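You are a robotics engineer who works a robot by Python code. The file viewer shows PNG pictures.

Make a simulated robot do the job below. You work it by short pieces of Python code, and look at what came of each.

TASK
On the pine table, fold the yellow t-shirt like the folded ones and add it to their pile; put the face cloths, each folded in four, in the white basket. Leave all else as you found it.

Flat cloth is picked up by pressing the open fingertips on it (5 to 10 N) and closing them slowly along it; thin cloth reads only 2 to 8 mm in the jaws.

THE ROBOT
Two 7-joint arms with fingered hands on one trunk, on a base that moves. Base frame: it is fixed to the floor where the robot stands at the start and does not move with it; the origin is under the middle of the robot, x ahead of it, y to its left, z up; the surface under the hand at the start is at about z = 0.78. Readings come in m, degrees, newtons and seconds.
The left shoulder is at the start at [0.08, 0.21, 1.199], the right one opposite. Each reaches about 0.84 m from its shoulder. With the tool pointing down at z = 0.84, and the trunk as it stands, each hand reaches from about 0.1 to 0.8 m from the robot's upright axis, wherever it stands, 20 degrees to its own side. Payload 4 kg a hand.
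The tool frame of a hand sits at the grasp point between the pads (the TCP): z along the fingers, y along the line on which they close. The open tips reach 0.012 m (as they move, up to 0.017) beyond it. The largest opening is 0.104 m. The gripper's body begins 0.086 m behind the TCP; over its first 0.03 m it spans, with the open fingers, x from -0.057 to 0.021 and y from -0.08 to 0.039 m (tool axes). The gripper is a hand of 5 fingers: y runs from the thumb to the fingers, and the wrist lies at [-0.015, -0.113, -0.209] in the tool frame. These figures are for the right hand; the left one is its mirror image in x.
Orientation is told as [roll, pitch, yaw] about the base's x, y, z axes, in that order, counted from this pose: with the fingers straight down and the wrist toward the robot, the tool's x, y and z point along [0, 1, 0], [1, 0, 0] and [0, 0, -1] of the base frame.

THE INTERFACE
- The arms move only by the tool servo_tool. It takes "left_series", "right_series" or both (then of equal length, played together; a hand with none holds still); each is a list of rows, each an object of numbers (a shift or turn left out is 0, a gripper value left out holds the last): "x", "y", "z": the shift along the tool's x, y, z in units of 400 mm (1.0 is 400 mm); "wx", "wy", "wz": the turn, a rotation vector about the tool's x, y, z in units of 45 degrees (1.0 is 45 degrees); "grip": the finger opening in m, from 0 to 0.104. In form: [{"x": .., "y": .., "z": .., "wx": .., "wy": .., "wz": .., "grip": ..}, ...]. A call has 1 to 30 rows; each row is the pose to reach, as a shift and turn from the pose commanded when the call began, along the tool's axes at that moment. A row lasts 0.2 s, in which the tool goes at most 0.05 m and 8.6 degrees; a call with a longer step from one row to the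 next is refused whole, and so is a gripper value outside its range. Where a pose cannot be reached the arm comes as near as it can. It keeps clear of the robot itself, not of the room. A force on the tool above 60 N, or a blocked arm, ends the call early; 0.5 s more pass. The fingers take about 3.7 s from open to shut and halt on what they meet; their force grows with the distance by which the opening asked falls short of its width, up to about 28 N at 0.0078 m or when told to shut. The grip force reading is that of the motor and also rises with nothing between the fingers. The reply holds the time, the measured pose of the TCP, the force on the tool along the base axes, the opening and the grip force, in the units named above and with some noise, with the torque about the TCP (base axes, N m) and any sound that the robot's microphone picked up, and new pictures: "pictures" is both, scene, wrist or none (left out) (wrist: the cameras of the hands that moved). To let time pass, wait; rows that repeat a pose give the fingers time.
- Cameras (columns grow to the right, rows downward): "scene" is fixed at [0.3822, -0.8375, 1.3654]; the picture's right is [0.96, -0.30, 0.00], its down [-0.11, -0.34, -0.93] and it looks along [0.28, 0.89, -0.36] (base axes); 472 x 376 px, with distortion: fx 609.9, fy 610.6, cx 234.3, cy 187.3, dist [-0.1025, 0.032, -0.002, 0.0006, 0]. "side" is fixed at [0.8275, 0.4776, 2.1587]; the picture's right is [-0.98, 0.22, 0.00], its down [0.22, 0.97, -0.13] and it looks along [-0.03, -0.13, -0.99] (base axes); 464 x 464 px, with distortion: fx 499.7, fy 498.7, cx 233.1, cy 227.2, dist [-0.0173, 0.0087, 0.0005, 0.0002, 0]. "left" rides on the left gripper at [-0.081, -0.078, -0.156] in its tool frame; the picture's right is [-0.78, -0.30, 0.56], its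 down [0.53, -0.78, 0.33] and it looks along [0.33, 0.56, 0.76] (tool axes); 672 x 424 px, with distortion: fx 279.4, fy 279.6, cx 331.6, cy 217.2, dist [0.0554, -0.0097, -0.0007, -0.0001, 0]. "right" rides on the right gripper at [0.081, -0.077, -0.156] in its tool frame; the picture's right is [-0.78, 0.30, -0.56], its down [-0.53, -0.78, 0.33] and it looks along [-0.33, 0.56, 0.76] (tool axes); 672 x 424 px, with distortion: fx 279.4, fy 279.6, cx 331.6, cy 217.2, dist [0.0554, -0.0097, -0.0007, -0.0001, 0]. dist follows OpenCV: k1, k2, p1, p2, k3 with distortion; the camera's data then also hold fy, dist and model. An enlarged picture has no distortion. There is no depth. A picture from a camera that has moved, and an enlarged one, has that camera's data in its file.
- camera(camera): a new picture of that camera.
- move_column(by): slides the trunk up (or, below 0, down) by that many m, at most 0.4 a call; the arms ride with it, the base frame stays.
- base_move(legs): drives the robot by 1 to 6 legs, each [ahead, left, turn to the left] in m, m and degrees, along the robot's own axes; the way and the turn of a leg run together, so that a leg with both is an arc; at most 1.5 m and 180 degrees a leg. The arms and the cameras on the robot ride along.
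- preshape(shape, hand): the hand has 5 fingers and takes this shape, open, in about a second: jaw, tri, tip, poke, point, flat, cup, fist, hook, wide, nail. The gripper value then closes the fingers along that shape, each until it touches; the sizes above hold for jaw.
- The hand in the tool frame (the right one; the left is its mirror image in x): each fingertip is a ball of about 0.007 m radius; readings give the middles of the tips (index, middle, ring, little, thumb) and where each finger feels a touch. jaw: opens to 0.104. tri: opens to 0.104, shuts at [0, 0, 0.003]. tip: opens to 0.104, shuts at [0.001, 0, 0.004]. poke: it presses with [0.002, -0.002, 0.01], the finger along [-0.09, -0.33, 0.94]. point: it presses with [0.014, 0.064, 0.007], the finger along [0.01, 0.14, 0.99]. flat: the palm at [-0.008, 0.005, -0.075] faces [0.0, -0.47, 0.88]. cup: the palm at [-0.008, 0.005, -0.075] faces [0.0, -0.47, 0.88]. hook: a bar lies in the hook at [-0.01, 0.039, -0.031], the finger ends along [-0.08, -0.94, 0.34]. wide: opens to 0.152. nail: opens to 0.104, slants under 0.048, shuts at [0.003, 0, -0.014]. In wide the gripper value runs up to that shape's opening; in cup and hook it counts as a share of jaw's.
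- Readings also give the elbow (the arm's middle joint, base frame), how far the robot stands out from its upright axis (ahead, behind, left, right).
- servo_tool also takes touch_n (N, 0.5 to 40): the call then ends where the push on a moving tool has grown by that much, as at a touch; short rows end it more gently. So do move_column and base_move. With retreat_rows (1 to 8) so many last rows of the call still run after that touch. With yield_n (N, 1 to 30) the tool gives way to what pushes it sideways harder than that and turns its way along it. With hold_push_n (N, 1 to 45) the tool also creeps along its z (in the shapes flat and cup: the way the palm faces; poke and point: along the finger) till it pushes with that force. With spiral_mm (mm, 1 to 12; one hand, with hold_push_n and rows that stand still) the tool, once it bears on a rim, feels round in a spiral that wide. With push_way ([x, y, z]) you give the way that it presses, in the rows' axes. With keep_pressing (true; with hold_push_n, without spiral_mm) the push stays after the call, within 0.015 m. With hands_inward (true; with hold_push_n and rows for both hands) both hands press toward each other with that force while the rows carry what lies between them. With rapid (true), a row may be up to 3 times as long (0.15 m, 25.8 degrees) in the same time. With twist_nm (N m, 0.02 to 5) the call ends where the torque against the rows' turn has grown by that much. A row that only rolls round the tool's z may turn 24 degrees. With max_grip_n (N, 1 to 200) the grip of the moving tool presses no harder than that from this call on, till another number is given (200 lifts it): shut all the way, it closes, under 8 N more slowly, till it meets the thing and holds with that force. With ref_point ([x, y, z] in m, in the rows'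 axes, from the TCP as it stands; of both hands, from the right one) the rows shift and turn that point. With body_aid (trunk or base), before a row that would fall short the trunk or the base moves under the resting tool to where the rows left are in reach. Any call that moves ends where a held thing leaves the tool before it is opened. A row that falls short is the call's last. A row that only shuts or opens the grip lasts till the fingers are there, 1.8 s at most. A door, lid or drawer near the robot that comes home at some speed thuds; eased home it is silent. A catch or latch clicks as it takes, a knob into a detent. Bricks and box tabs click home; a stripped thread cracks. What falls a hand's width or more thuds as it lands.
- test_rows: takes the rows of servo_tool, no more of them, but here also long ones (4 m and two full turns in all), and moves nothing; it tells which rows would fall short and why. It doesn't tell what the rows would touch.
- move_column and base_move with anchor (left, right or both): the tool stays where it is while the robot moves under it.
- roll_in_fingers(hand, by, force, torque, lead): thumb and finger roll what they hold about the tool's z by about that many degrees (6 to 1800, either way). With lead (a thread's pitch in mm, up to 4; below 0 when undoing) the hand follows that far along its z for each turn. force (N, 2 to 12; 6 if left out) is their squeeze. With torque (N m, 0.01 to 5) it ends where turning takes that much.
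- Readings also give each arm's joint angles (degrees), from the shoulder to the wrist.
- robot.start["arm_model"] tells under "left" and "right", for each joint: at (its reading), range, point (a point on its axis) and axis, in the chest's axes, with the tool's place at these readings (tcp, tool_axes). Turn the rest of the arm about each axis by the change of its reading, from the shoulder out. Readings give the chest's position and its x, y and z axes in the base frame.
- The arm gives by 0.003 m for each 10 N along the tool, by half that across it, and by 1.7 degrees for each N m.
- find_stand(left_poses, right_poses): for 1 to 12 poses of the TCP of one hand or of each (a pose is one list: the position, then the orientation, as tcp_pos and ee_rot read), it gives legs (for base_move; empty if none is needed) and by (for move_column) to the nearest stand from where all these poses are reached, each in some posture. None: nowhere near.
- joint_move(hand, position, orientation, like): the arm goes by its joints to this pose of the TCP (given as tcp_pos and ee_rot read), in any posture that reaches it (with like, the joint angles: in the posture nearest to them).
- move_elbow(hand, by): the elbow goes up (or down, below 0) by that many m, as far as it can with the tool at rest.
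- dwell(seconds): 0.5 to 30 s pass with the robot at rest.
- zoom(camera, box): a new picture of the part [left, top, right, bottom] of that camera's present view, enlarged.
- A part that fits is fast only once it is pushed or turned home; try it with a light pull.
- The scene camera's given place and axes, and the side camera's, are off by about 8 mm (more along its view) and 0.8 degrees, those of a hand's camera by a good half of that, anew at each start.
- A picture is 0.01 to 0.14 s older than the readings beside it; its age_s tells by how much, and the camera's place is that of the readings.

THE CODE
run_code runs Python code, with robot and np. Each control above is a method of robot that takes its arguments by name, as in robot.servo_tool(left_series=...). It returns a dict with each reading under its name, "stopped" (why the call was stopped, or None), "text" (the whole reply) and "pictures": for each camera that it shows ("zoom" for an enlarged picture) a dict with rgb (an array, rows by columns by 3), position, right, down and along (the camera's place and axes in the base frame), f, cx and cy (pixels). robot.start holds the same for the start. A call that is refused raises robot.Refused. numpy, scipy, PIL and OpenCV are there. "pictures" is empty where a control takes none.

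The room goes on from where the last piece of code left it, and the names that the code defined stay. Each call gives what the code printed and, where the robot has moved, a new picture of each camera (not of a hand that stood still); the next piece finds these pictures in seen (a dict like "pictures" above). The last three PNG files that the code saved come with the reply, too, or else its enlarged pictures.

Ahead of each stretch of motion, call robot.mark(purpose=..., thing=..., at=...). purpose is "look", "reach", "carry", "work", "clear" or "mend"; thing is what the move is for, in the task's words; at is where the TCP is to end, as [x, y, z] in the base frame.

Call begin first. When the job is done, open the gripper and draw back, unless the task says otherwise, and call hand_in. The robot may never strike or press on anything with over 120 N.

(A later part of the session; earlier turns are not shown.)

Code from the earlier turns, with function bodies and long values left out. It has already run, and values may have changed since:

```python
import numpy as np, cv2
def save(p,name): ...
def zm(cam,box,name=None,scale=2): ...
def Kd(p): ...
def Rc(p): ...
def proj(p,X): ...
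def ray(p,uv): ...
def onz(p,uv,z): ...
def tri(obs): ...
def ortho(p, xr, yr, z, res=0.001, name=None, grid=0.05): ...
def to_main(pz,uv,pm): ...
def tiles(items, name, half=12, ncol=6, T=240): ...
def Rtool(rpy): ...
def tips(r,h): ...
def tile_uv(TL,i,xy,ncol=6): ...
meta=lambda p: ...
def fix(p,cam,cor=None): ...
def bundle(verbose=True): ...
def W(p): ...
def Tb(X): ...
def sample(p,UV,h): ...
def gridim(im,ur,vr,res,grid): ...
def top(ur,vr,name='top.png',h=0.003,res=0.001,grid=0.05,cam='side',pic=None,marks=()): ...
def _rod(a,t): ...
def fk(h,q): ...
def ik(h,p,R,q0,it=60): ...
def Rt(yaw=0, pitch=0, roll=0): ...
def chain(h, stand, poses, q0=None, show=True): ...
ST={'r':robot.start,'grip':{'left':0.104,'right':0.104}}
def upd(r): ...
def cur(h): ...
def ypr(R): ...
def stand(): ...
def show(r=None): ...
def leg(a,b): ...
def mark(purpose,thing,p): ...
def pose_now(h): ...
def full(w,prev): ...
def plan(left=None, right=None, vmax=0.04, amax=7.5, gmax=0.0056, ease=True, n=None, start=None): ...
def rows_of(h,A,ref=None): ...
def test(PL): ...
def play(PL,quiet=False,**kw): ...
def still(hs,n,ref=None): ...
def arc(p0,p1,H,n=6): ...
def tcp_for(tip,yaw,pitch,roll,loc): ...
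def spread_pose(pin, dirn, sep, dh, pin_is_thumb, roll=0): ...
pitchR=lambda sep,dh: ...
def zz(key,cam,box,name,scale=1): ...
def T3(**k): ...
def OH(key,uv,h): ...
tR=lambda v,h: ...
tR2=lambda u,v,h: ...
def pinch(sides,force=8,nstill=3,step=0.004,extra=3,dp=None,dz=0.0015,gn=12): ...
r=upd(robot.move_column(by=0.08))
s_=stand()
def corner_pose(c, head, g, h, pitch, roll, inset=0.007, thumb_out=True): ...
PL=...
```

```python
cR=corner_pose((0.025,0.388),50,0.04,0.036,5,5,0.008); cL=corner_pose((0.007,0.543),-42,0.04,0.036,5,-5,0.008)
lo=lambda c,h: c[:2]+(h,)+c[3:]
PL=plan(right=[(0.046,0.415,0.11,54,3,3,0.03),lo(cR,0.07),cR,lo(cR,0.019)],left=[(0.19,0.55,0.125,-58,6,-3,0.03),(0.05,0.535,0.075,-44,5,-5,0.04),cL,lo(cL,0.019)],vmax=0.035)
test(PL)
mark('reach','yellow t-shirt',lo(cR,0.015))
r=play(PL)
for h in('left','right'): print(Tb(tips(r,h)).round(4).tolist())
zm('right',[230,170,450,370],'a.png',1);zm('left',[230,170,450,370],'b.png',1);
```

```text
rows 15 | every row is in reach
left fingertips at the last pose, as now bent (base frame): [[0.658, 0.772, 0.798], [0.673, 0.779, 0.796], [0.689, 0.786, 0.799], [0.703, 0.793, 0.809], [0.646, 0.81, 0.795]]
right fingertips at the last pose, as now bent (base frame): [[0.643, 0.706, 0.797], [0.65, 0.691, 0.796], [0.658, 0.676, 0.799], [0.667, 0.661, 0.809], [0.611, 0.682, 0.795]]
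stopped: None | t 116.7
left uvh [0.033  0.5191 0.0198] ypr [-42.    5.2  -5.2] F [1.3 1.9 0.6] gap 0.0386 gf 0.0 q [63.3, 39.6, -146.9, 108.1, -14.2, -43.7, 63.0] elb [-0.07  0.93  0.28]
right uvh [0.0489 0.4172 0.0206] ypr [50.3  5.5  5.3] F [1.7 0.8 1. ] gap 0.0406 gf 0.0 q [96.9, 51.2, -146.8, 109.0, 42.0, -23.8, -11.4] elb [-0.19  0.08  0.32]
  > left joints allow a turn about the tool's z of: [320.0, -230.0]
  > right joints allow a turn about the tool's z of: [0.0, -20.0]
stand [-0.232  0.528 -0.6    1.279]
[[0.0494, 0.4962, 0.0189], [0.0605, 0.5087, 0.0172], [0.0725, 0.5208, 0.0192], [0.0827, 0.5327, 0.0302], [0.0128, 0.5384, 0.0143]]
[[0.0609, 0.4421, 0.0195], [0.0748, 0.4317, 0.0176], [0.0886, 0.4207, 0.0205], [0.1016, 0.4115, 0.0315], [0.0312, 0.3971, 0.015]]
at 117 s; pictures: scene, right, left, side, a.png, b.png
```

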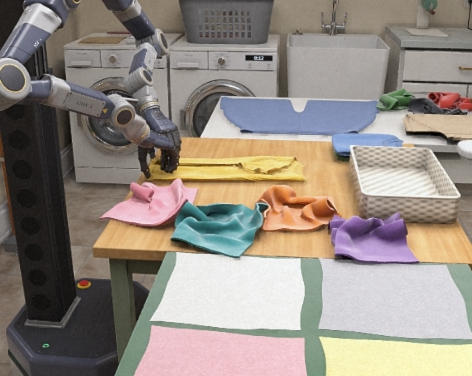

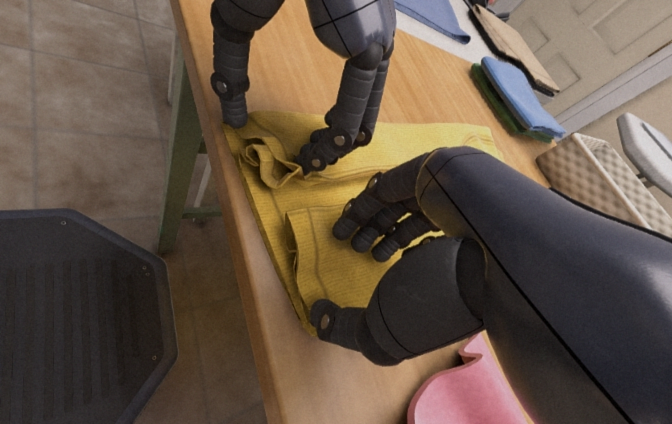

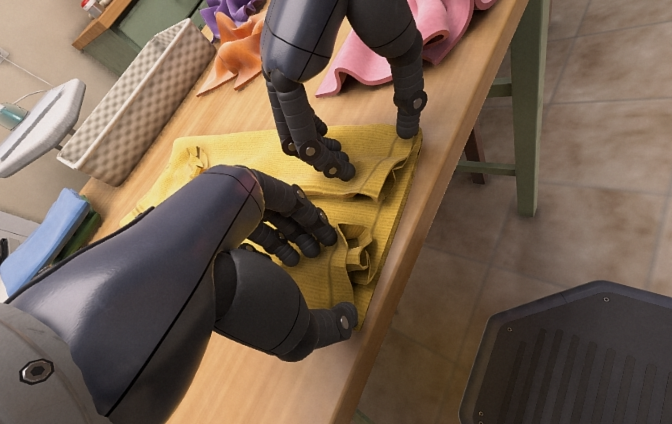

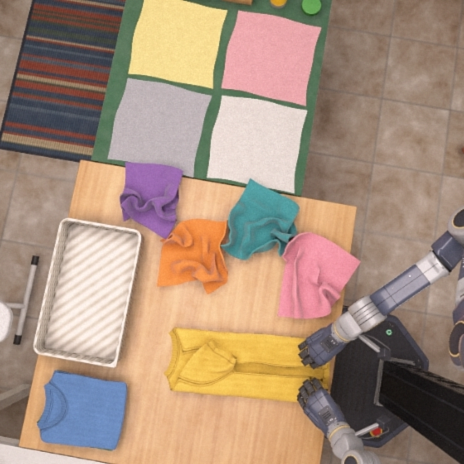

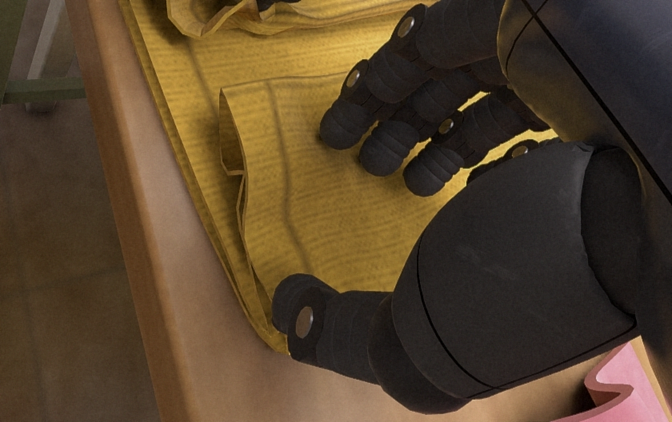

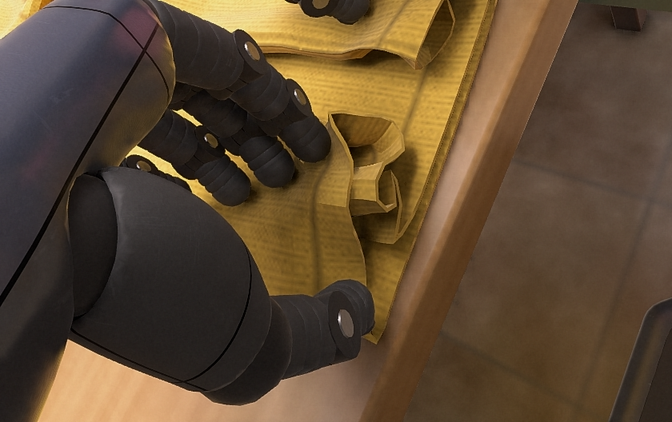

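```python
mark('work','yellow t-shirt',(0.055,0.425,0.013))
r=play(plan(right=[(0.0485,0.4165,0.0175,50,3.5,4)],left=[(0.033,0.5195,0.0175,-42,3.5,-4)],ease=False),quiet=True)
r=pinch({'right':0.6,'left':0.6},dp={'left':6,'right':6},gn=14)
for h in('left','right'): print(r[h+'_fingertips'])
zm('right',[200,100,450,370],'a.png',1);zm('left',[230,100,480,370],'b.png',1);
top((-0.03,0.52),(0.30,0.72),'c.png',res=0.0007)
```

```text
stopped: None | t 118.3
left uvh [0.0332 0.519  0.0152] ypr [-42.1   3.5  -4. ] F [0.2 1.2 8.6] gap 0.0402 gf 0.1 q [61.3, 38.6, -145.2, 107.3, -11.9, -46.1, 61.1] elb [-0.06  0.92  0.27]
right uvh [0.0491 0.418  0.0176] ypr [50.3  5.4  5.2] F [ 2.1 -0.3  5.7] gap 0.041 gf 0.0 q [96.7, 50.7, -146.8, 108.3, 41.8, -23.8, -11.3] elb [-0.19  0.08  0.32]
  > right hand out of reach, approached as far as the arm can: row 2 (row 2: joint 3 at its end (1 is at the shoulder); short by 0.0 m and 0.0 degrees)
  > left joints allow a turn about the tool's z of: [320.0, -230.0]
  > right joints allow a turn about the tool's z of: [0.0, -10.0]
stand [-0.232  0.528 -0.6    1.279]
[[-0.0057, 0.0274, 0.0039], [0.0111, 0.0271, 0.0041], [0.0277, 0.0282, 0.0001], [0.0425, 0.0287, -0.0117], [0.0011, -0.0282, 0.0029]]
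[[0.0063, 0.0266, 0.0043], [-0.0111, 0.0273, 0.0046], [-0.0285, 0.0279, 0.0002], [-0.0433, 0.0302, -0.0121], [0.0005, -0.0272, 0.0031]]
at 118 s; pictures: scene, right, left, side, a.png, b.png, c.png
```

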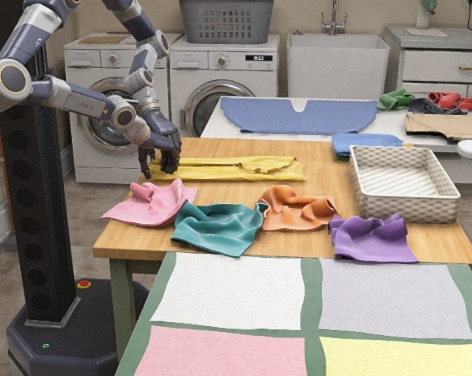

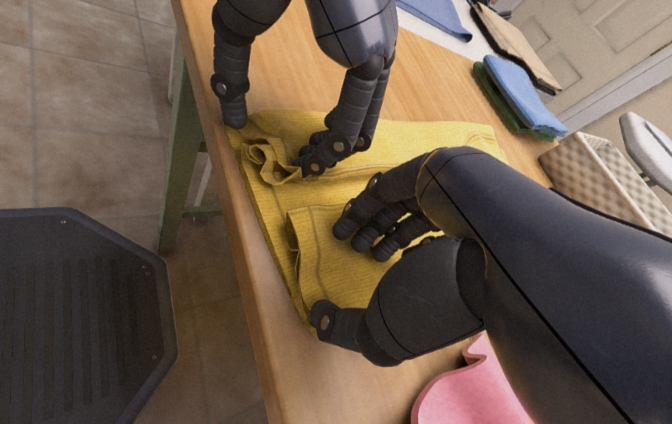

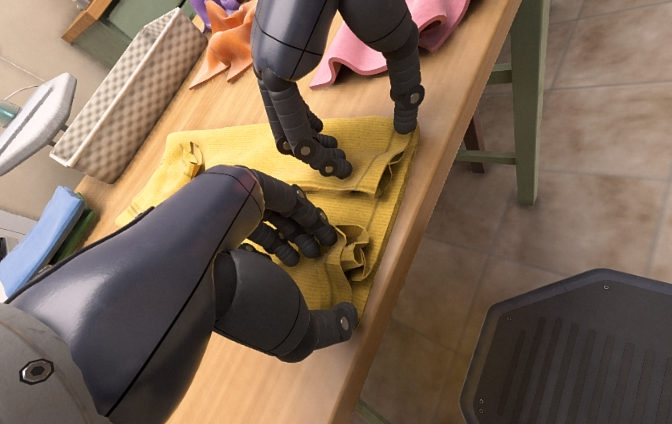

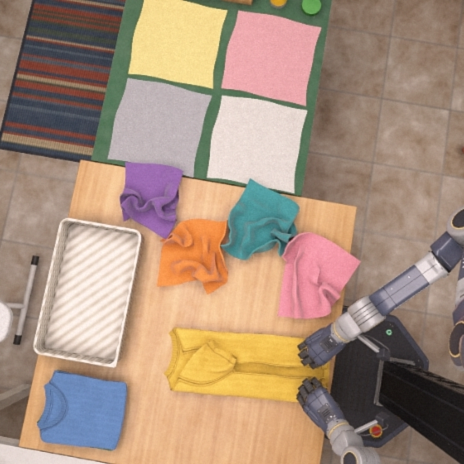

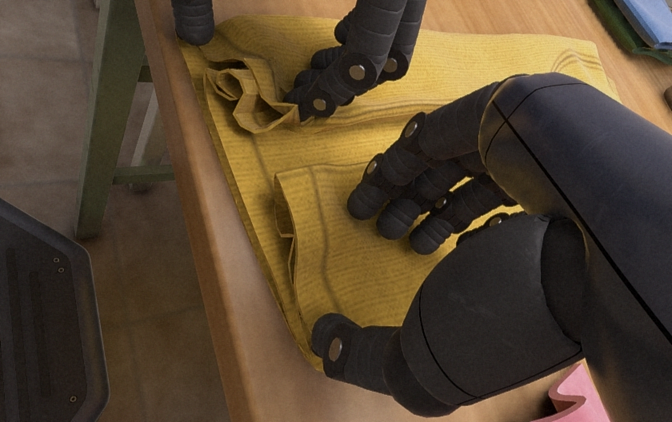

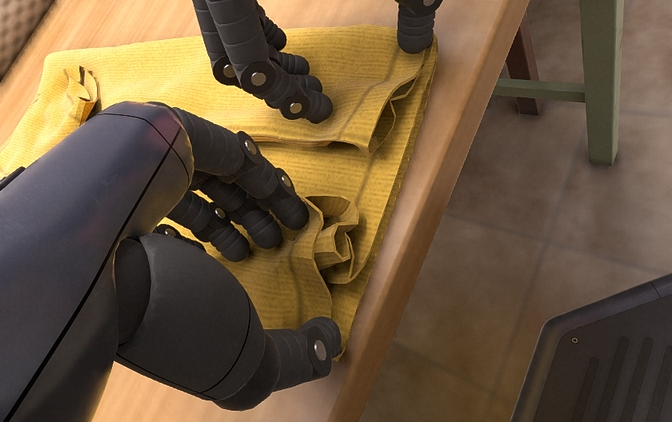

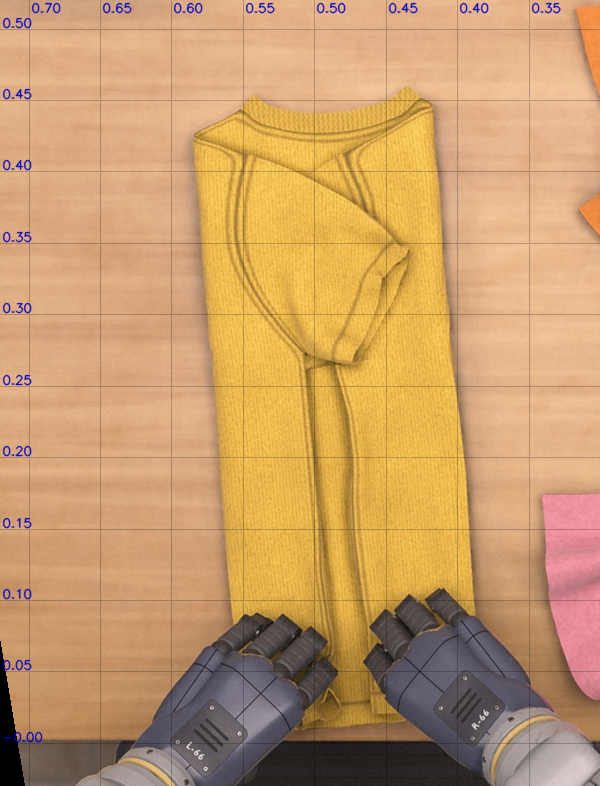

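```python
ST['grip']={'left':0.04,'right':0.04}
mark('mend','yellow t-shirt',(0.049,0.418,0.0176))
r=upd(robot.base_move(legs=[[-0.05,0,0]],anchor='both')); show(r)
mark('work','yellow t-shirt',(0.055,0.425,0.013))
if not r['stopped']:
    r=pinch({'right':0.6,'left':0.6},dp={'left':6,'right':4},gn=14)
    for h in('left','right'): print(r[h+'_fingertips'])
zm('right',[200,100,450,370],'a.png',1);zm('left',[230,100,480,370],'b.png',1);
top((-0.03,0.52),(0.30,0.72),'c.png',res=0.0007)
```

```text
stopped: None | t 120.7
left uvh [0.0336 0.5191 0.0152] ypr [-42.1   3.5  -4. ] F [0.7 1.6 7. ] gap 0.0406 gf 0.0 q [54.3, 41.0, -133.7, 102.9, -1.3, -42.3, 55.1] elb [-0.09  0.92  0.28]
right uvh [0.0496 0.4177 0.0172] ypr [50.2  5.4  5.3] F [ 0.4 -0.3  4.5] gap 0.0386 gf 6.3 q [88.6, 47.4, -135.3, 102.7, 52.1, -28.1, -17.9] elb [-0.21  0.09  0.31]
stand [-0.275  0.525 -0.3    1.278]
stopped: None | t 124.5
left uvh [0.0416 0.5108 0.014 ] ypr [-42.4   9.6  -3.9] F [0.9 1.1 7.4] gap 0.008 gf 14.0 q [60.0, 38.3, -137.2, 101.0, -11.3, -35.9, 58.1] elb [-0.11  0.92  0.27]
right uvh [0.0565 0.4267 0.0137] ypr [50.3  9.4  5.2] F [ 0.9 -1.8  7.8] gap 0.0117 gf 13.7 q [86.9, 47.8, -136.7, 100.3, 56.5, -21.0, -21.7] elb [-0.2   0.09  0.31]
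  > left_mean force: [1.63, 0.84, 8.41]
  > right_mean force: [0.35, -2.48, 7.65]
  > left joints allow a turn about the tool's z of: [310.0, -220.0]
  > right joints allow a turn about the tool's z of: [20.0, 0.0]
stand [-0.275  0.525 -0.3    1.278]
[[-0.006, 0.0098, 0.0036], [0.0109, 0.009, 0.0034], [0.0285, 0.0057, 0.0001], [0.0426, 0.0072, -0.0119], [-0.0007, -0.0066, 0.0005]]
[[0.0062, 0.0129, 0.0025], [-0.0106, 0.0102, 0.0024], [-0.0284, 0.0091, 0.0007], [-0.0434, 0.0097, -0.0121], [0.0015, -0.0038, -0.0002]]
at 125 s; pictures: scene, right, left, side, a.png, b.png, c.png
```

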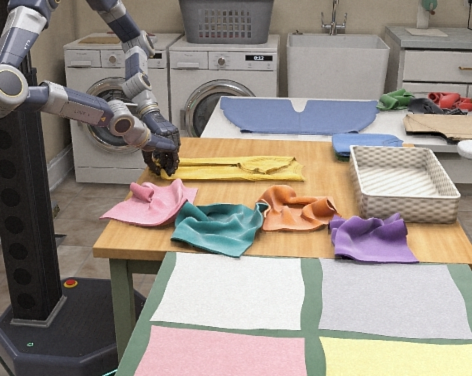

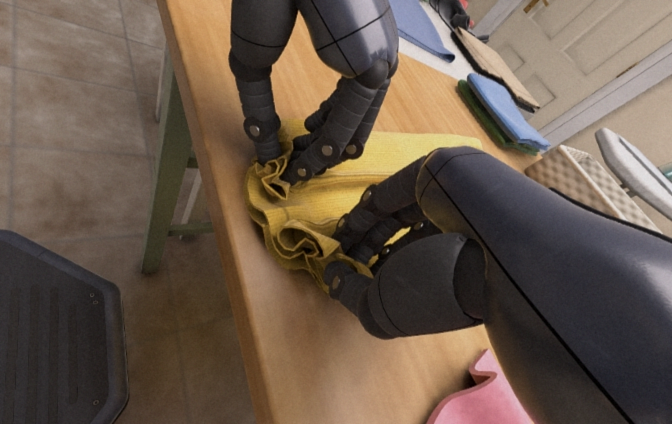

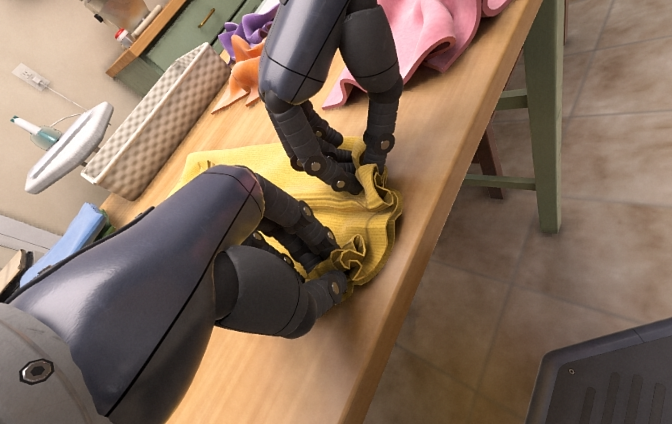

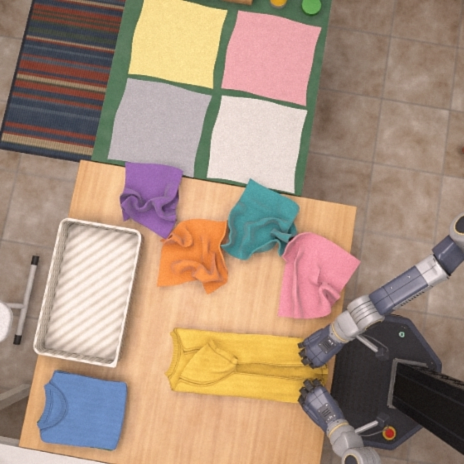

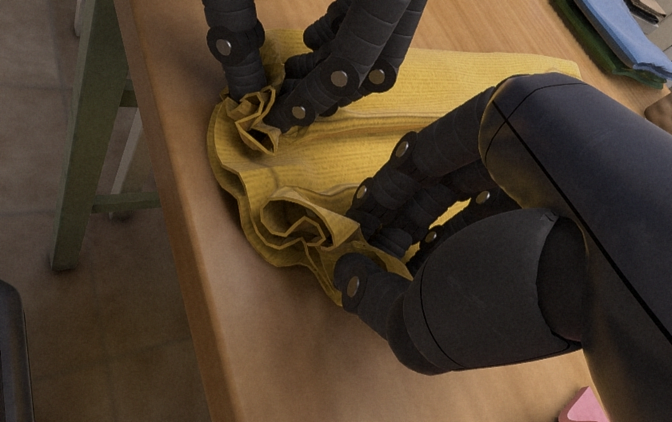

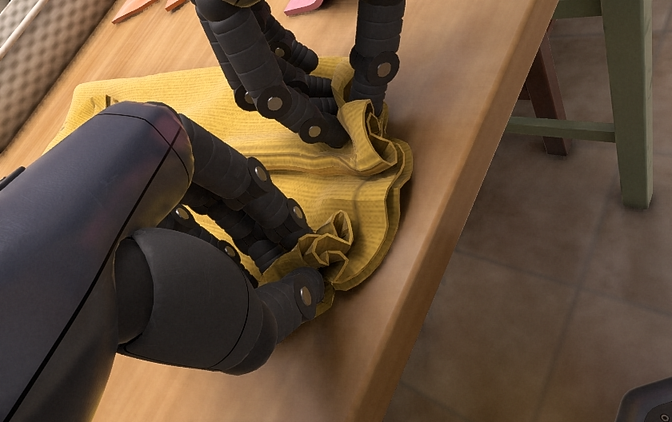

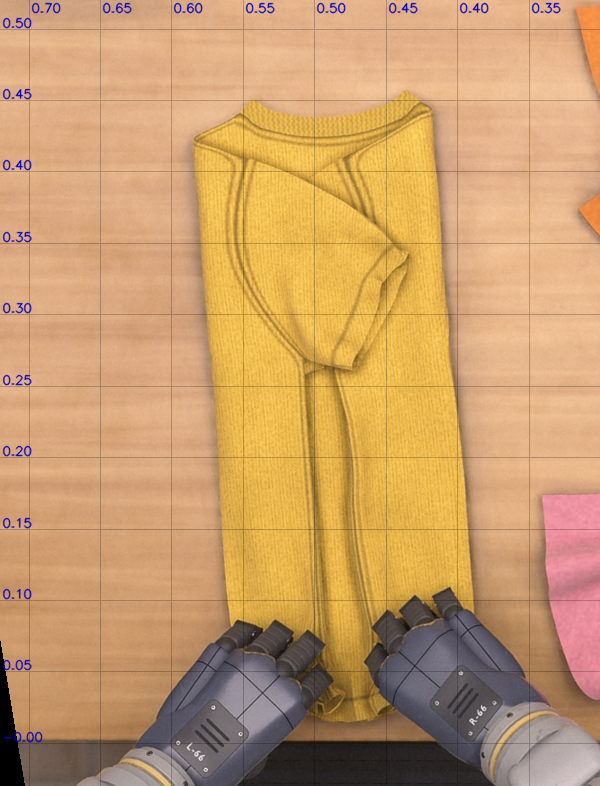

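```python
pl=pose_now('left');pr=pose_now('right')
aR=arc(pr,(0.378,0.448,0.05,36,-4,5,0),0.125,n=8); aL=arc(pl,(0.381,0.544,0.05,-28,-4,-5,0),0.125,n=8)
PL=plan(left=aL,right=aR,vmax=0.025,amax=5)
t=test(PL)
if 'every row' in t['text']:
    mark('work','yellow t-shirt',aR[-1]); r=play(PL)
    top((0.1,0.52),(0.33,0.68),'c.png',res=0.0006)
    zm('scene',[195,115,335,205],'b.png',2);
```

```text
rows 21 | every row is in reach
left fingertips at the last pose, as now bent (base frame): [[0.988, 0.673, 0.822], [1.001, 0.684, 0.821], [1.012, 0.698, 0.823], [1.026, 0.707, 0.833], [0.982, 0.688, 0.825]]
right fingertips at the last pose, as now bent (base frame): [[0.957, 0.603, 0.824], [0.959, 0.586, 0.823], [0.961, 0.569, 0.823], [0.967, 0.554, 0.835], [0.942, 0.595, 0.828]]
stopped: None | t 130.3
left uvh [0.3814 0.5457 0.0459] ypr [-27.9  -3.8  -5.1] F [2.2 0.8 0.6] gap 0.0053 gf 14.1 q [4.0, 62.8, -83.7, 30.9, 75.7, -36.6, -0.4] elb [0.07 0.78 0.36]
right uvh [0.3785 0.4478 0.0473] ypr [36.  -3.9  5.1] F [ 1.5 -0.8  1.5] gap 0.0098 gf 13.9 q [11.7, 59.3, -71.1, 32.1, 76.7, -43.6, -24.6] elb [0.05 0.25 0.34]
  > left joints allow a turn about the tool's z of: [0.0, -60.0]
  > right joints allow a turn about the tool's z of: [80.0, -20.0]
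stand [-0.275  0.525 -0.3    1.278]
at 132 s; pictures: scene, right, left, side, c.png, b.png
```

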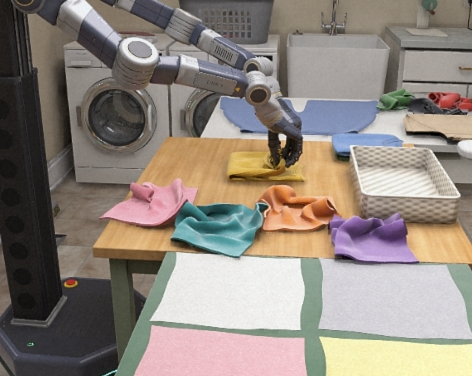

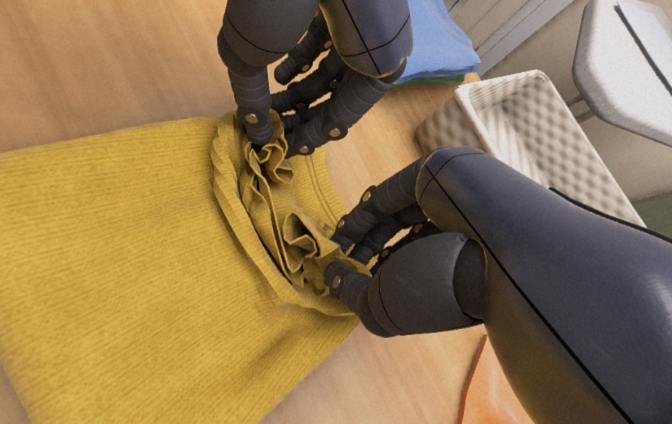

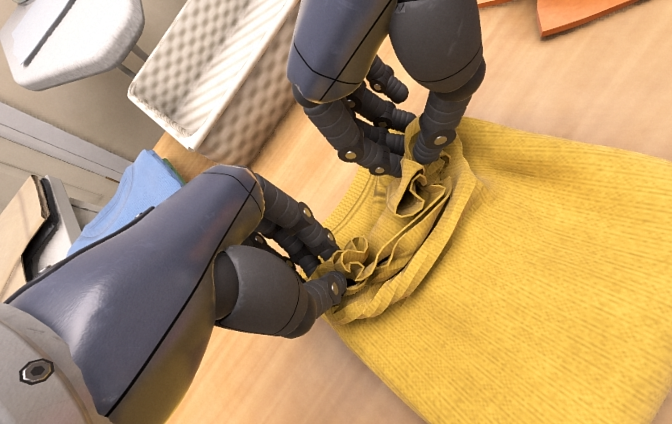

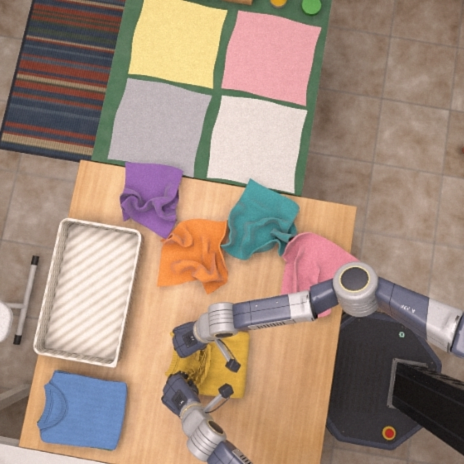

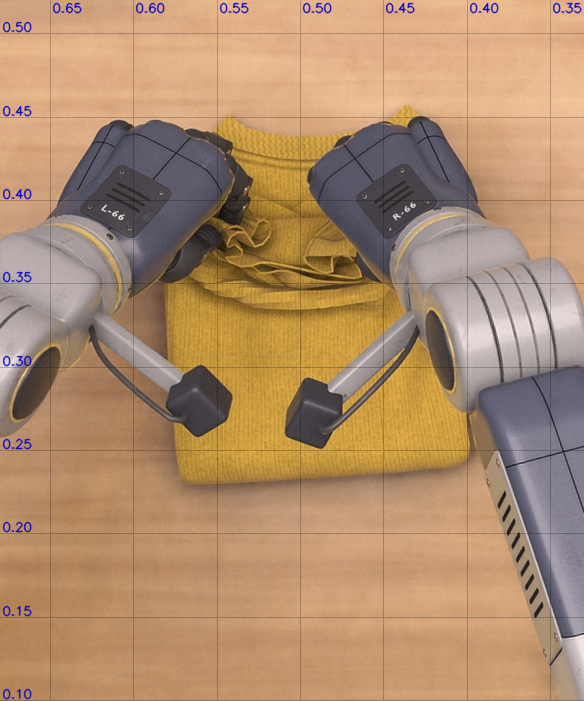

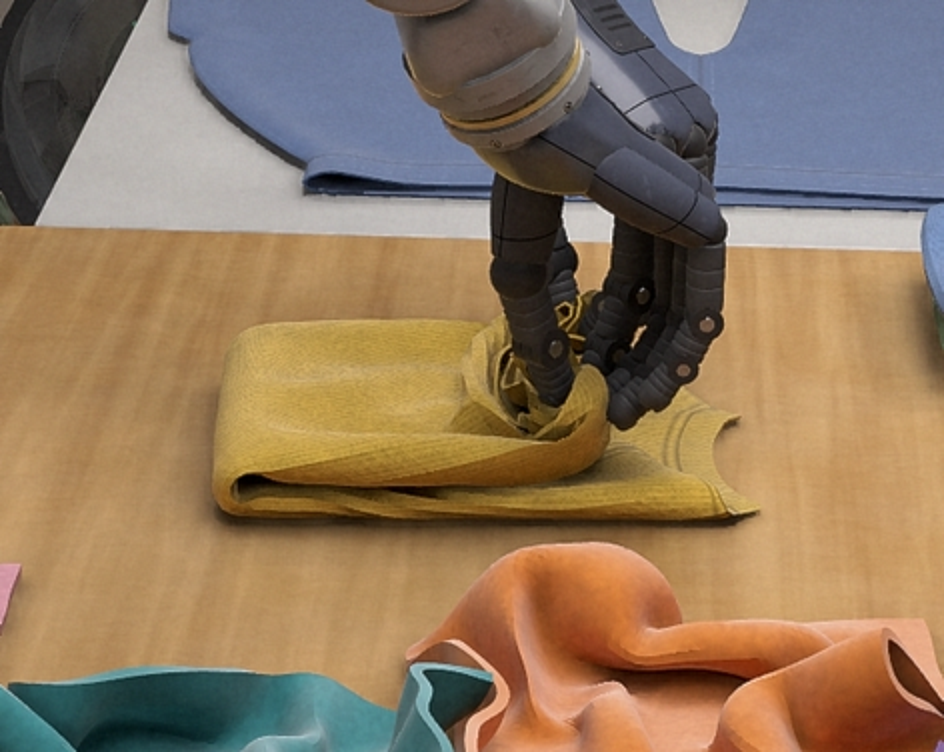

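```python
PL=plan(right=[(0.390,0.452,0.047,34,-3,5,0.022),(0.405,0.447,0.055,32,0,5,0.026),(0.40,0.40,0.10,30,5,3,0.03),(0.30,0.27,0.17,25,10,0,0.036)],
        left=[(0.393,0.543,0.046,-27,-3,-5,0.022),(0.408,0.548,0.055,-26,0,-5,0.026),(0.39,0.565,0.10,-40,2,-3,0.03),(0.27,0.62,0.15,-85,0,0,0.042)],vmax=0.03,amax=7.5)
t=test(PL)
mark('clear','yellow t-shirt',(0.27,0.62,0.15)); r=play(PL)
top((0.15,0.52),(0.33,0.68),'c.png',res=0.0005)
zz('s','scene',[215,135,315,195],'b.png',2);
s2=(-0.11,0.395,0,1.278)
chain('left',s2,[(0.12,0.49,0.15,-85,0),(0.2,0.487,0.08,-140,-10),(0.245,0.487,0.018,-176,-14),(0.27,0.487,0.02,-176,-25),(0.36,0.5,0.15,-176,-15),(0.38,0.55,0.27,-150,-5),(0.42,0.6,0.28,-90,0),(0.5,0.65,0.3,-30,10),(0.6,0.666,0.3,0,25),(0.76,0.666,0.27,0,45),(0.65,0.666,0.15,0,50),(0.54,0.666,0.06,0,50)],q0=ST['r']['left_joint angles']);
```

```text
rows 15 | every row is in reach
left fingertips at the last pose, as now bent (base frame): [[0.905, 0.788, 0.926], [0.92, 0.784, 0.928], [0.937, 0.784, 0.93], [0.952, 0.777, 0.942], [0.914, 0.802, 0.93]]
right fingertips at the last pose, as now bent (base frame): [[0.819, 0.467, 0.949], [0.818, 0.45, 0.95], [0.814, 0.432, 0.951], [0.815, 0.417, 0.964], [0.802, 0.461, 0.95]]
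stopped: None | t 137.3
left uvh [0.2705 0.6199 0.1505] ypr [-84.9  -0.1  -0.3] F [ 0.4 -0.5  0.6] gap 0.041 gf 0.1 q [32.1, 65.2, -80.6, 63.1, 96.1, -67.2, -62.6] elb [0.02 0.9  0.37]
right uvh [0.2998 0.2694 0.1711] ypr [25.2  9.9  0.2] F [ 3.3 -0.3  1.7] gap 0.0357 gf 0.0 q [64.2, 55.4, -81.7, 85.4, 62.9, -47.7, -11.0] elb [-0.11  0.09  0.33]
  > left joints allow a turn about the tool's z of: [70.0, -220.0]
  > right joints allow a turn about the tool's z of: [190.0, -140.0]
stand [-0.275  0.525 -0.3    1.279]
left (0.12, 0.49, 0.15, -85, 0) err 0.000 margin 16 [  76.   69. -127.  131.   65.  -45.  -26.] elb [0.02 0.88 0.4 ] wr [0.13 0.6  0.36]
left (0.2, 0.487, 0.08, -140, -10) err 0.000 margin 37 [  44.   56. -105.   98.   81.  -78.  -84.] elb [0.14 0.79 0.34] wr [0.27 0.52 0.31]
left (0.245, 0.487, 0.018, -176, -14) err 0.000 margin 33 [  27.   55. -104.   78.   78.  -82. -120.] elb [0.18 0.74 0.33] wr [0.31 0.48 0.25]
left (0.27, 0.487, 0.02, -176, -25) err 0.000 margin 37 [  29.   55. -106.   84.   67.  -78. -114.] elb [0.17 0.74 0.33] wr [0.29 0.47 0.26]
left (0.36, 0.5, 0.15, -176, -15) err 0.000 margin 22 [  20.   77.  -96.   67.   97.  -93. -129.] elb [0.24 0.72 0.43] wr [0.42 0.49 0.38]
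left (0.38, 0.55, 0.27, -150, -5) err 0.000 margin 10 [  27.   87.  -88.   59.  116. -105. -114.] elb [0.22 0.76 0.48] wr [0.47 0.58 0.49]
left (0.42, 0.6, 0.28, -90, 0) err 0.000 margin 27 [ 45.  77. -72.  66. 106. -88. -69.] elb [0.16 0.82 0.43] wr [0.43 0.71 0.49]
left (0.5, 0.65, 0.3, -30, 10) err 0.000 margin 53 [ 54.  69. -66.  80.  74. -62. -13.] elb [0.12 0.84 0.38] wr [0.38 0.74 0.49]
left (0.6, 0.666, 0.3, 0, 25) err 0.000 margin 63 [ 42.  61. -61.  75.  30. -48.  25.] elb [0.15 0.79 0.34] wr [0.41 0.68 0.44]
left (0.76, 0.666, 0.27, 0, 45) err 0.000 margin 11 [ 13.  70. -54.  13.  17.   5.  34.] elb [0.24 0.68 0.39] wr [0.53 0.68 0.34]
left (0.65, 0.666, 0.15, 0, 50) err 0.000 margin 40 [ 22.  38. -31.  42.  10.  11.   9.] elb [0.12 0.68 0.25] wr [0.42 0.68 0.2 ]
left (0.54, 0.666, 0.06, 0, 50) err 0.000 margin 49 [ 37.  19. -40.  51.   0.  21.  12.] elb [0.02 0.66 0.21] wr [0.31 0.68 0.11]
at 137 s; pictures: scene, right, left, side, c.png, b.png
```

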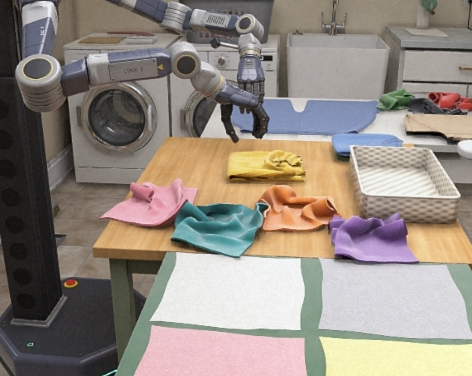

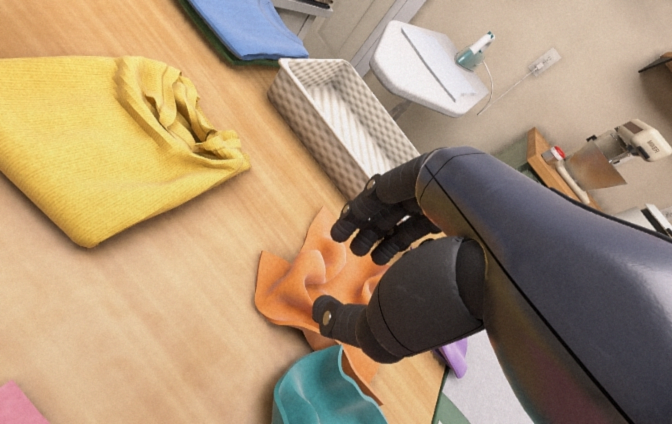

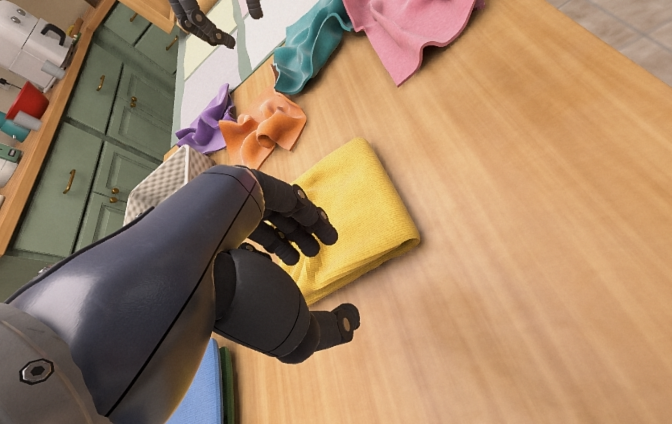

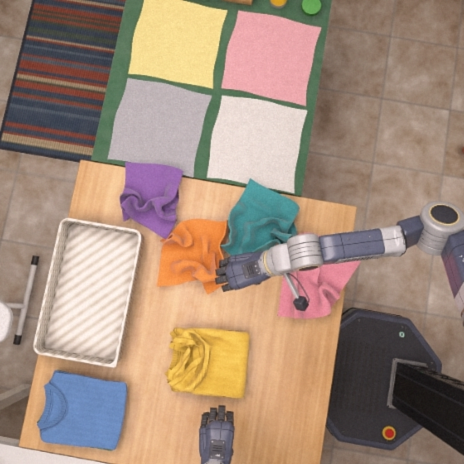

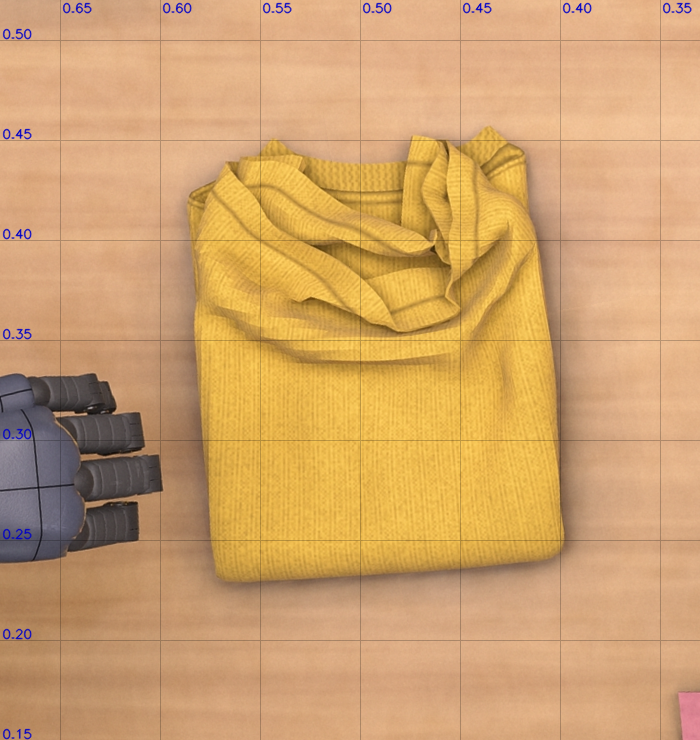

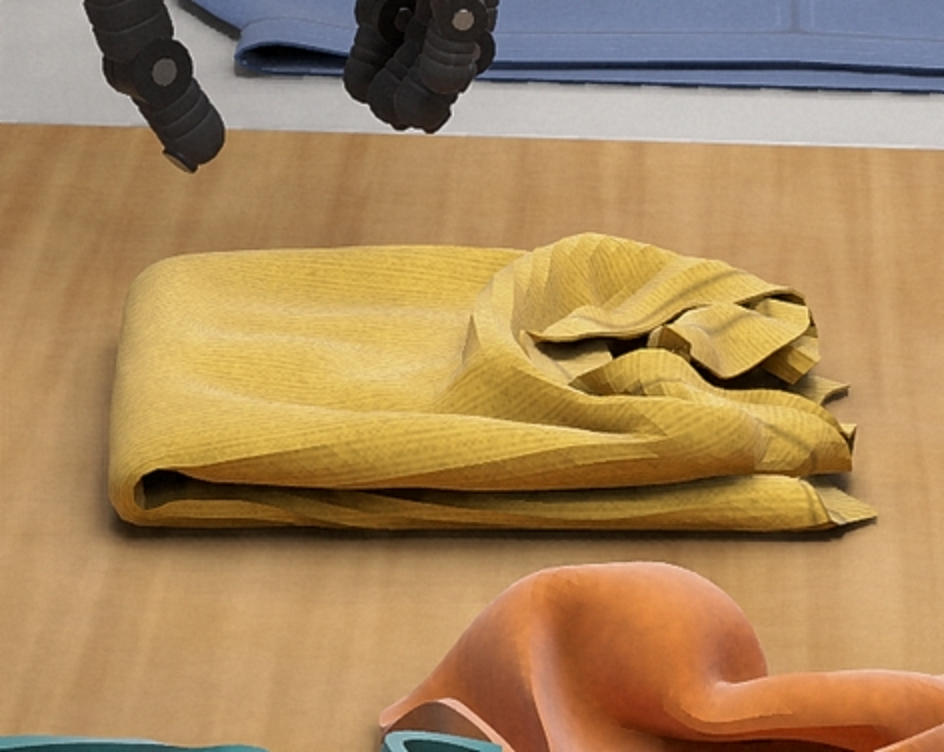

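```python
PL=plan(right=[(0.28,0.42,0.11,15,16,4,0.014),(0.295,0.50,0.052,6,20,6,0.006),(0.318,0.508,0.0355,5,20,6,0.006),(0.36,0.511,0.036,5,20,6,0.006),(0.41,0.514,0.039,5,20,6,0.006),(0.46,0.517,0.04,5,20,6,0.006)],vmax=0.02)
t=test(PL)
PLa={'right':PL['right']}
# the left hand gives room first, on its way to the fold edge
PLb=plan(left=[(0.2,0.70,0.15,-100,-3,0,0.042)],n=len(PL['right'])//2,ease=True)
Lr=np.vstack([PLb['left']]+[PLb['left'][-1:]]*(len(PL['right'])-len(PLb['left'])))
PL['left']=Lr
t=test(PL)
mark('work','yellow t-shirt',(0.46,0.517,0.04)); r=play(PL)
top((0.15,0.52),(0.33,0.68),'c.png',res=0.0005)
zz('s','scene',[215,135,315,195],'b.png',2);
```

```text
rows 24 | every row is in reach
right fingertips at the last pose, as now bent (base frame): [[1.075, 0.625, 0.824], [1.07, 0.608, 0.823], [1.065, 0.592, 0.824], [1.058, 0.577, 0.835], [1.028, 0.633, 0.807]]
rows 24 | every row is in reach
left fingertips at the last pose, as now bent (base frame): [[0.858, 0.876, 0.924], [0.872, 0.866, 0.924], [0.885, 0.857, 0.928], [0.898, 0.847, 0.94], [0.893, 0.92, 0.929]]
right fingertips at the last pose, as now bent (base frame): [[1.075, 0.625, 0.824], [1.07, 0.608, 0.823], [1.065, 0.592, 0.824], [1.058, 0.577, 0.835], [1.028, 0.633, 0.807]]
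stopped: None | t 143.2
left uvh [0.1994 0.6997 0.1502] ypr [-99.8  -3.2   0. ] F [ 1.8 -0.2  0.9] gap 0.041 gf 0.0 q [47.6, 64.4, -84.9, 75.8, 96.5, -78.8, -76.0] elb [-0.03  0.95  0.37]
right uvh [0.4607 0.5147 0.0389] ypr [ 5.  20.3  5.4] F [0.8 2.4 0.8] gap 0.0066 gf 0.0 q [-8.9, 53.8, -54.6, 16.8, -10.3, -13.9, 69.8] elb [0.04 0.34 0.31]
  > left joints allow a turn about the tool's z of: [110.0, -160.0]
  > right joints allow a turn about the tool's z of: [20.0, 0.0]
stand [-0.275  0.525 -0.3    1.278]
at 145 s; pictures: scene, right, left, side, c.png, b.png
```

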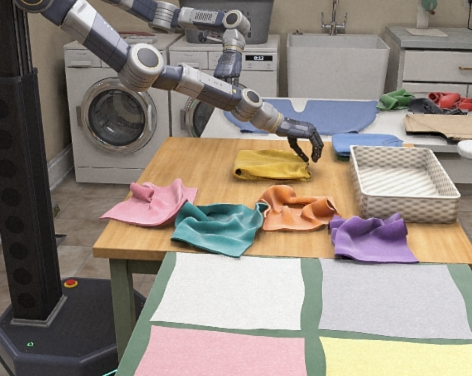

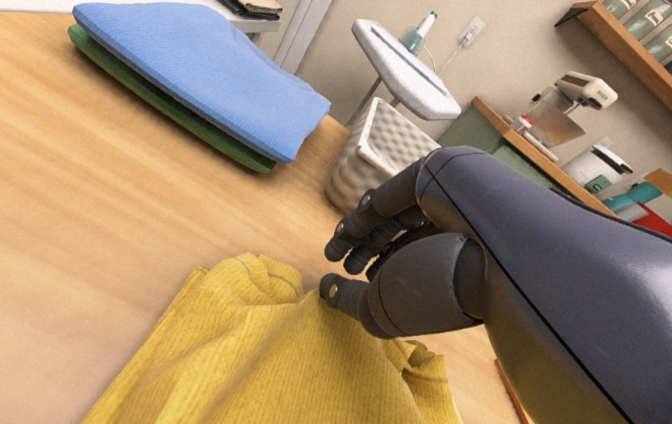

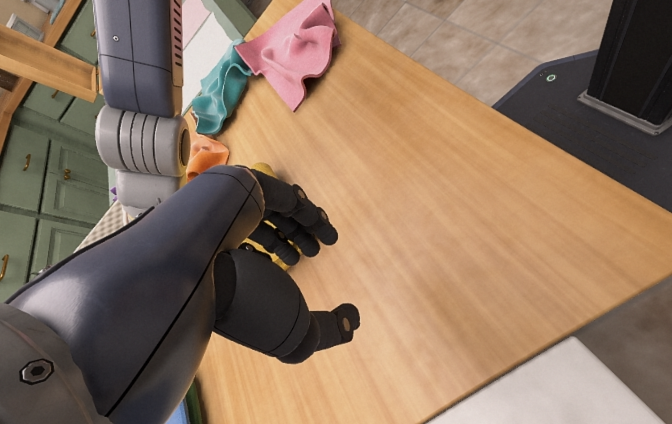

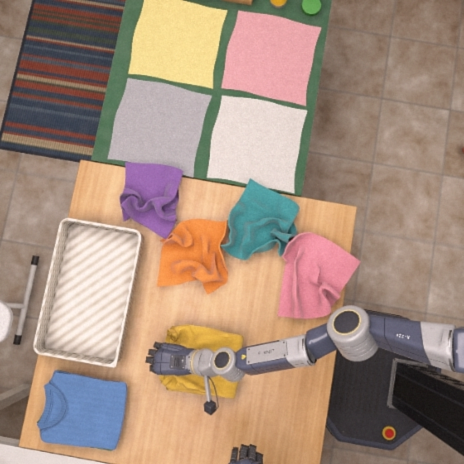

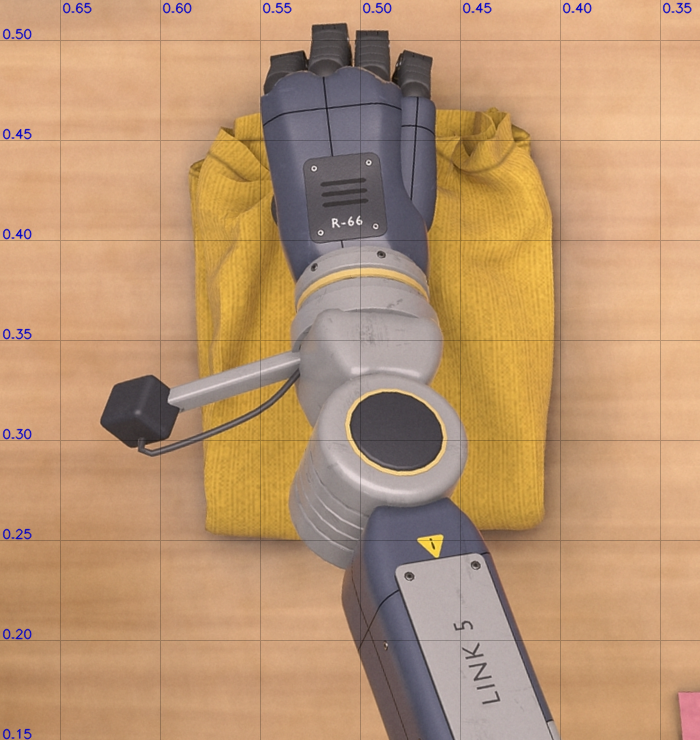

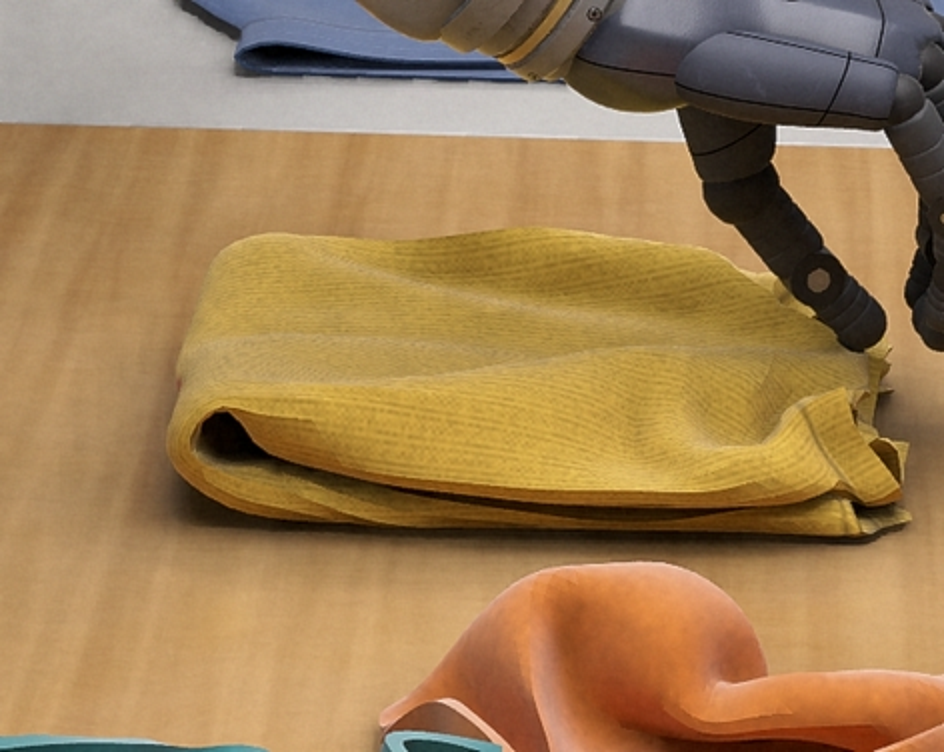

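```python
PL=plan(right=[(0.462,0.514,0.06,5,18,5,0.012),(0.42,0.44,0.13,12,14,2,0.025),(0.28,0.25,0.18,25,10,0,0.036)],vmax=0.035)
t=test(PL)
mark('clear','yellow t-shirt',(0.28,0.25,0.18)); r=play(PL)
top((0.15,0.52),(0.33,0.68),'c.png',res=0.0005)
zz('s','scene',[215,135,315,195],'b.png',2);
zz('r','right',[0,20,300,280],'a.png',2);
```

```text
rows 14 | every row is in reach
right fingertips at the last pose, as now bent (base frame): [[0.792, 0.456, 0.957], [0.792, 0.439, 0.957], [0.794, 0.422, 0.961], [0.794, 0.407, 0.973], [0.771, 0.449, 0.954]]
stopped: None | t 150.1
left uvh [0.1997 0.6988 0.1504] ypr [-99.9  -3.3  -0.1] F [0.2 1.1 1. ] gap 0.041 gf 0.1 q [47.4, 64.4, -84.8, 75.5, 96.5, -78.8, -76.1] elb [-0.03  0.95  0.37]
right uvh [0.2808 0.2502 0.1797] ypr [24.9 10.   0.1] F [1.9 0.7 0.9] gap 0.036 gf 0.0 q [67.9, 48.7, -74.2, 88.9, 60.3, -55.5, -17.3] elb [-0.13  0.11  0.3 ]
  > right joints allow a turn about the tool's z of: [120.0, -150.0]
stand [-0.275  0.525 -0.3    1.278]
at 150 s; pictures: scene, right, side, c.png, b.png, a.png
```

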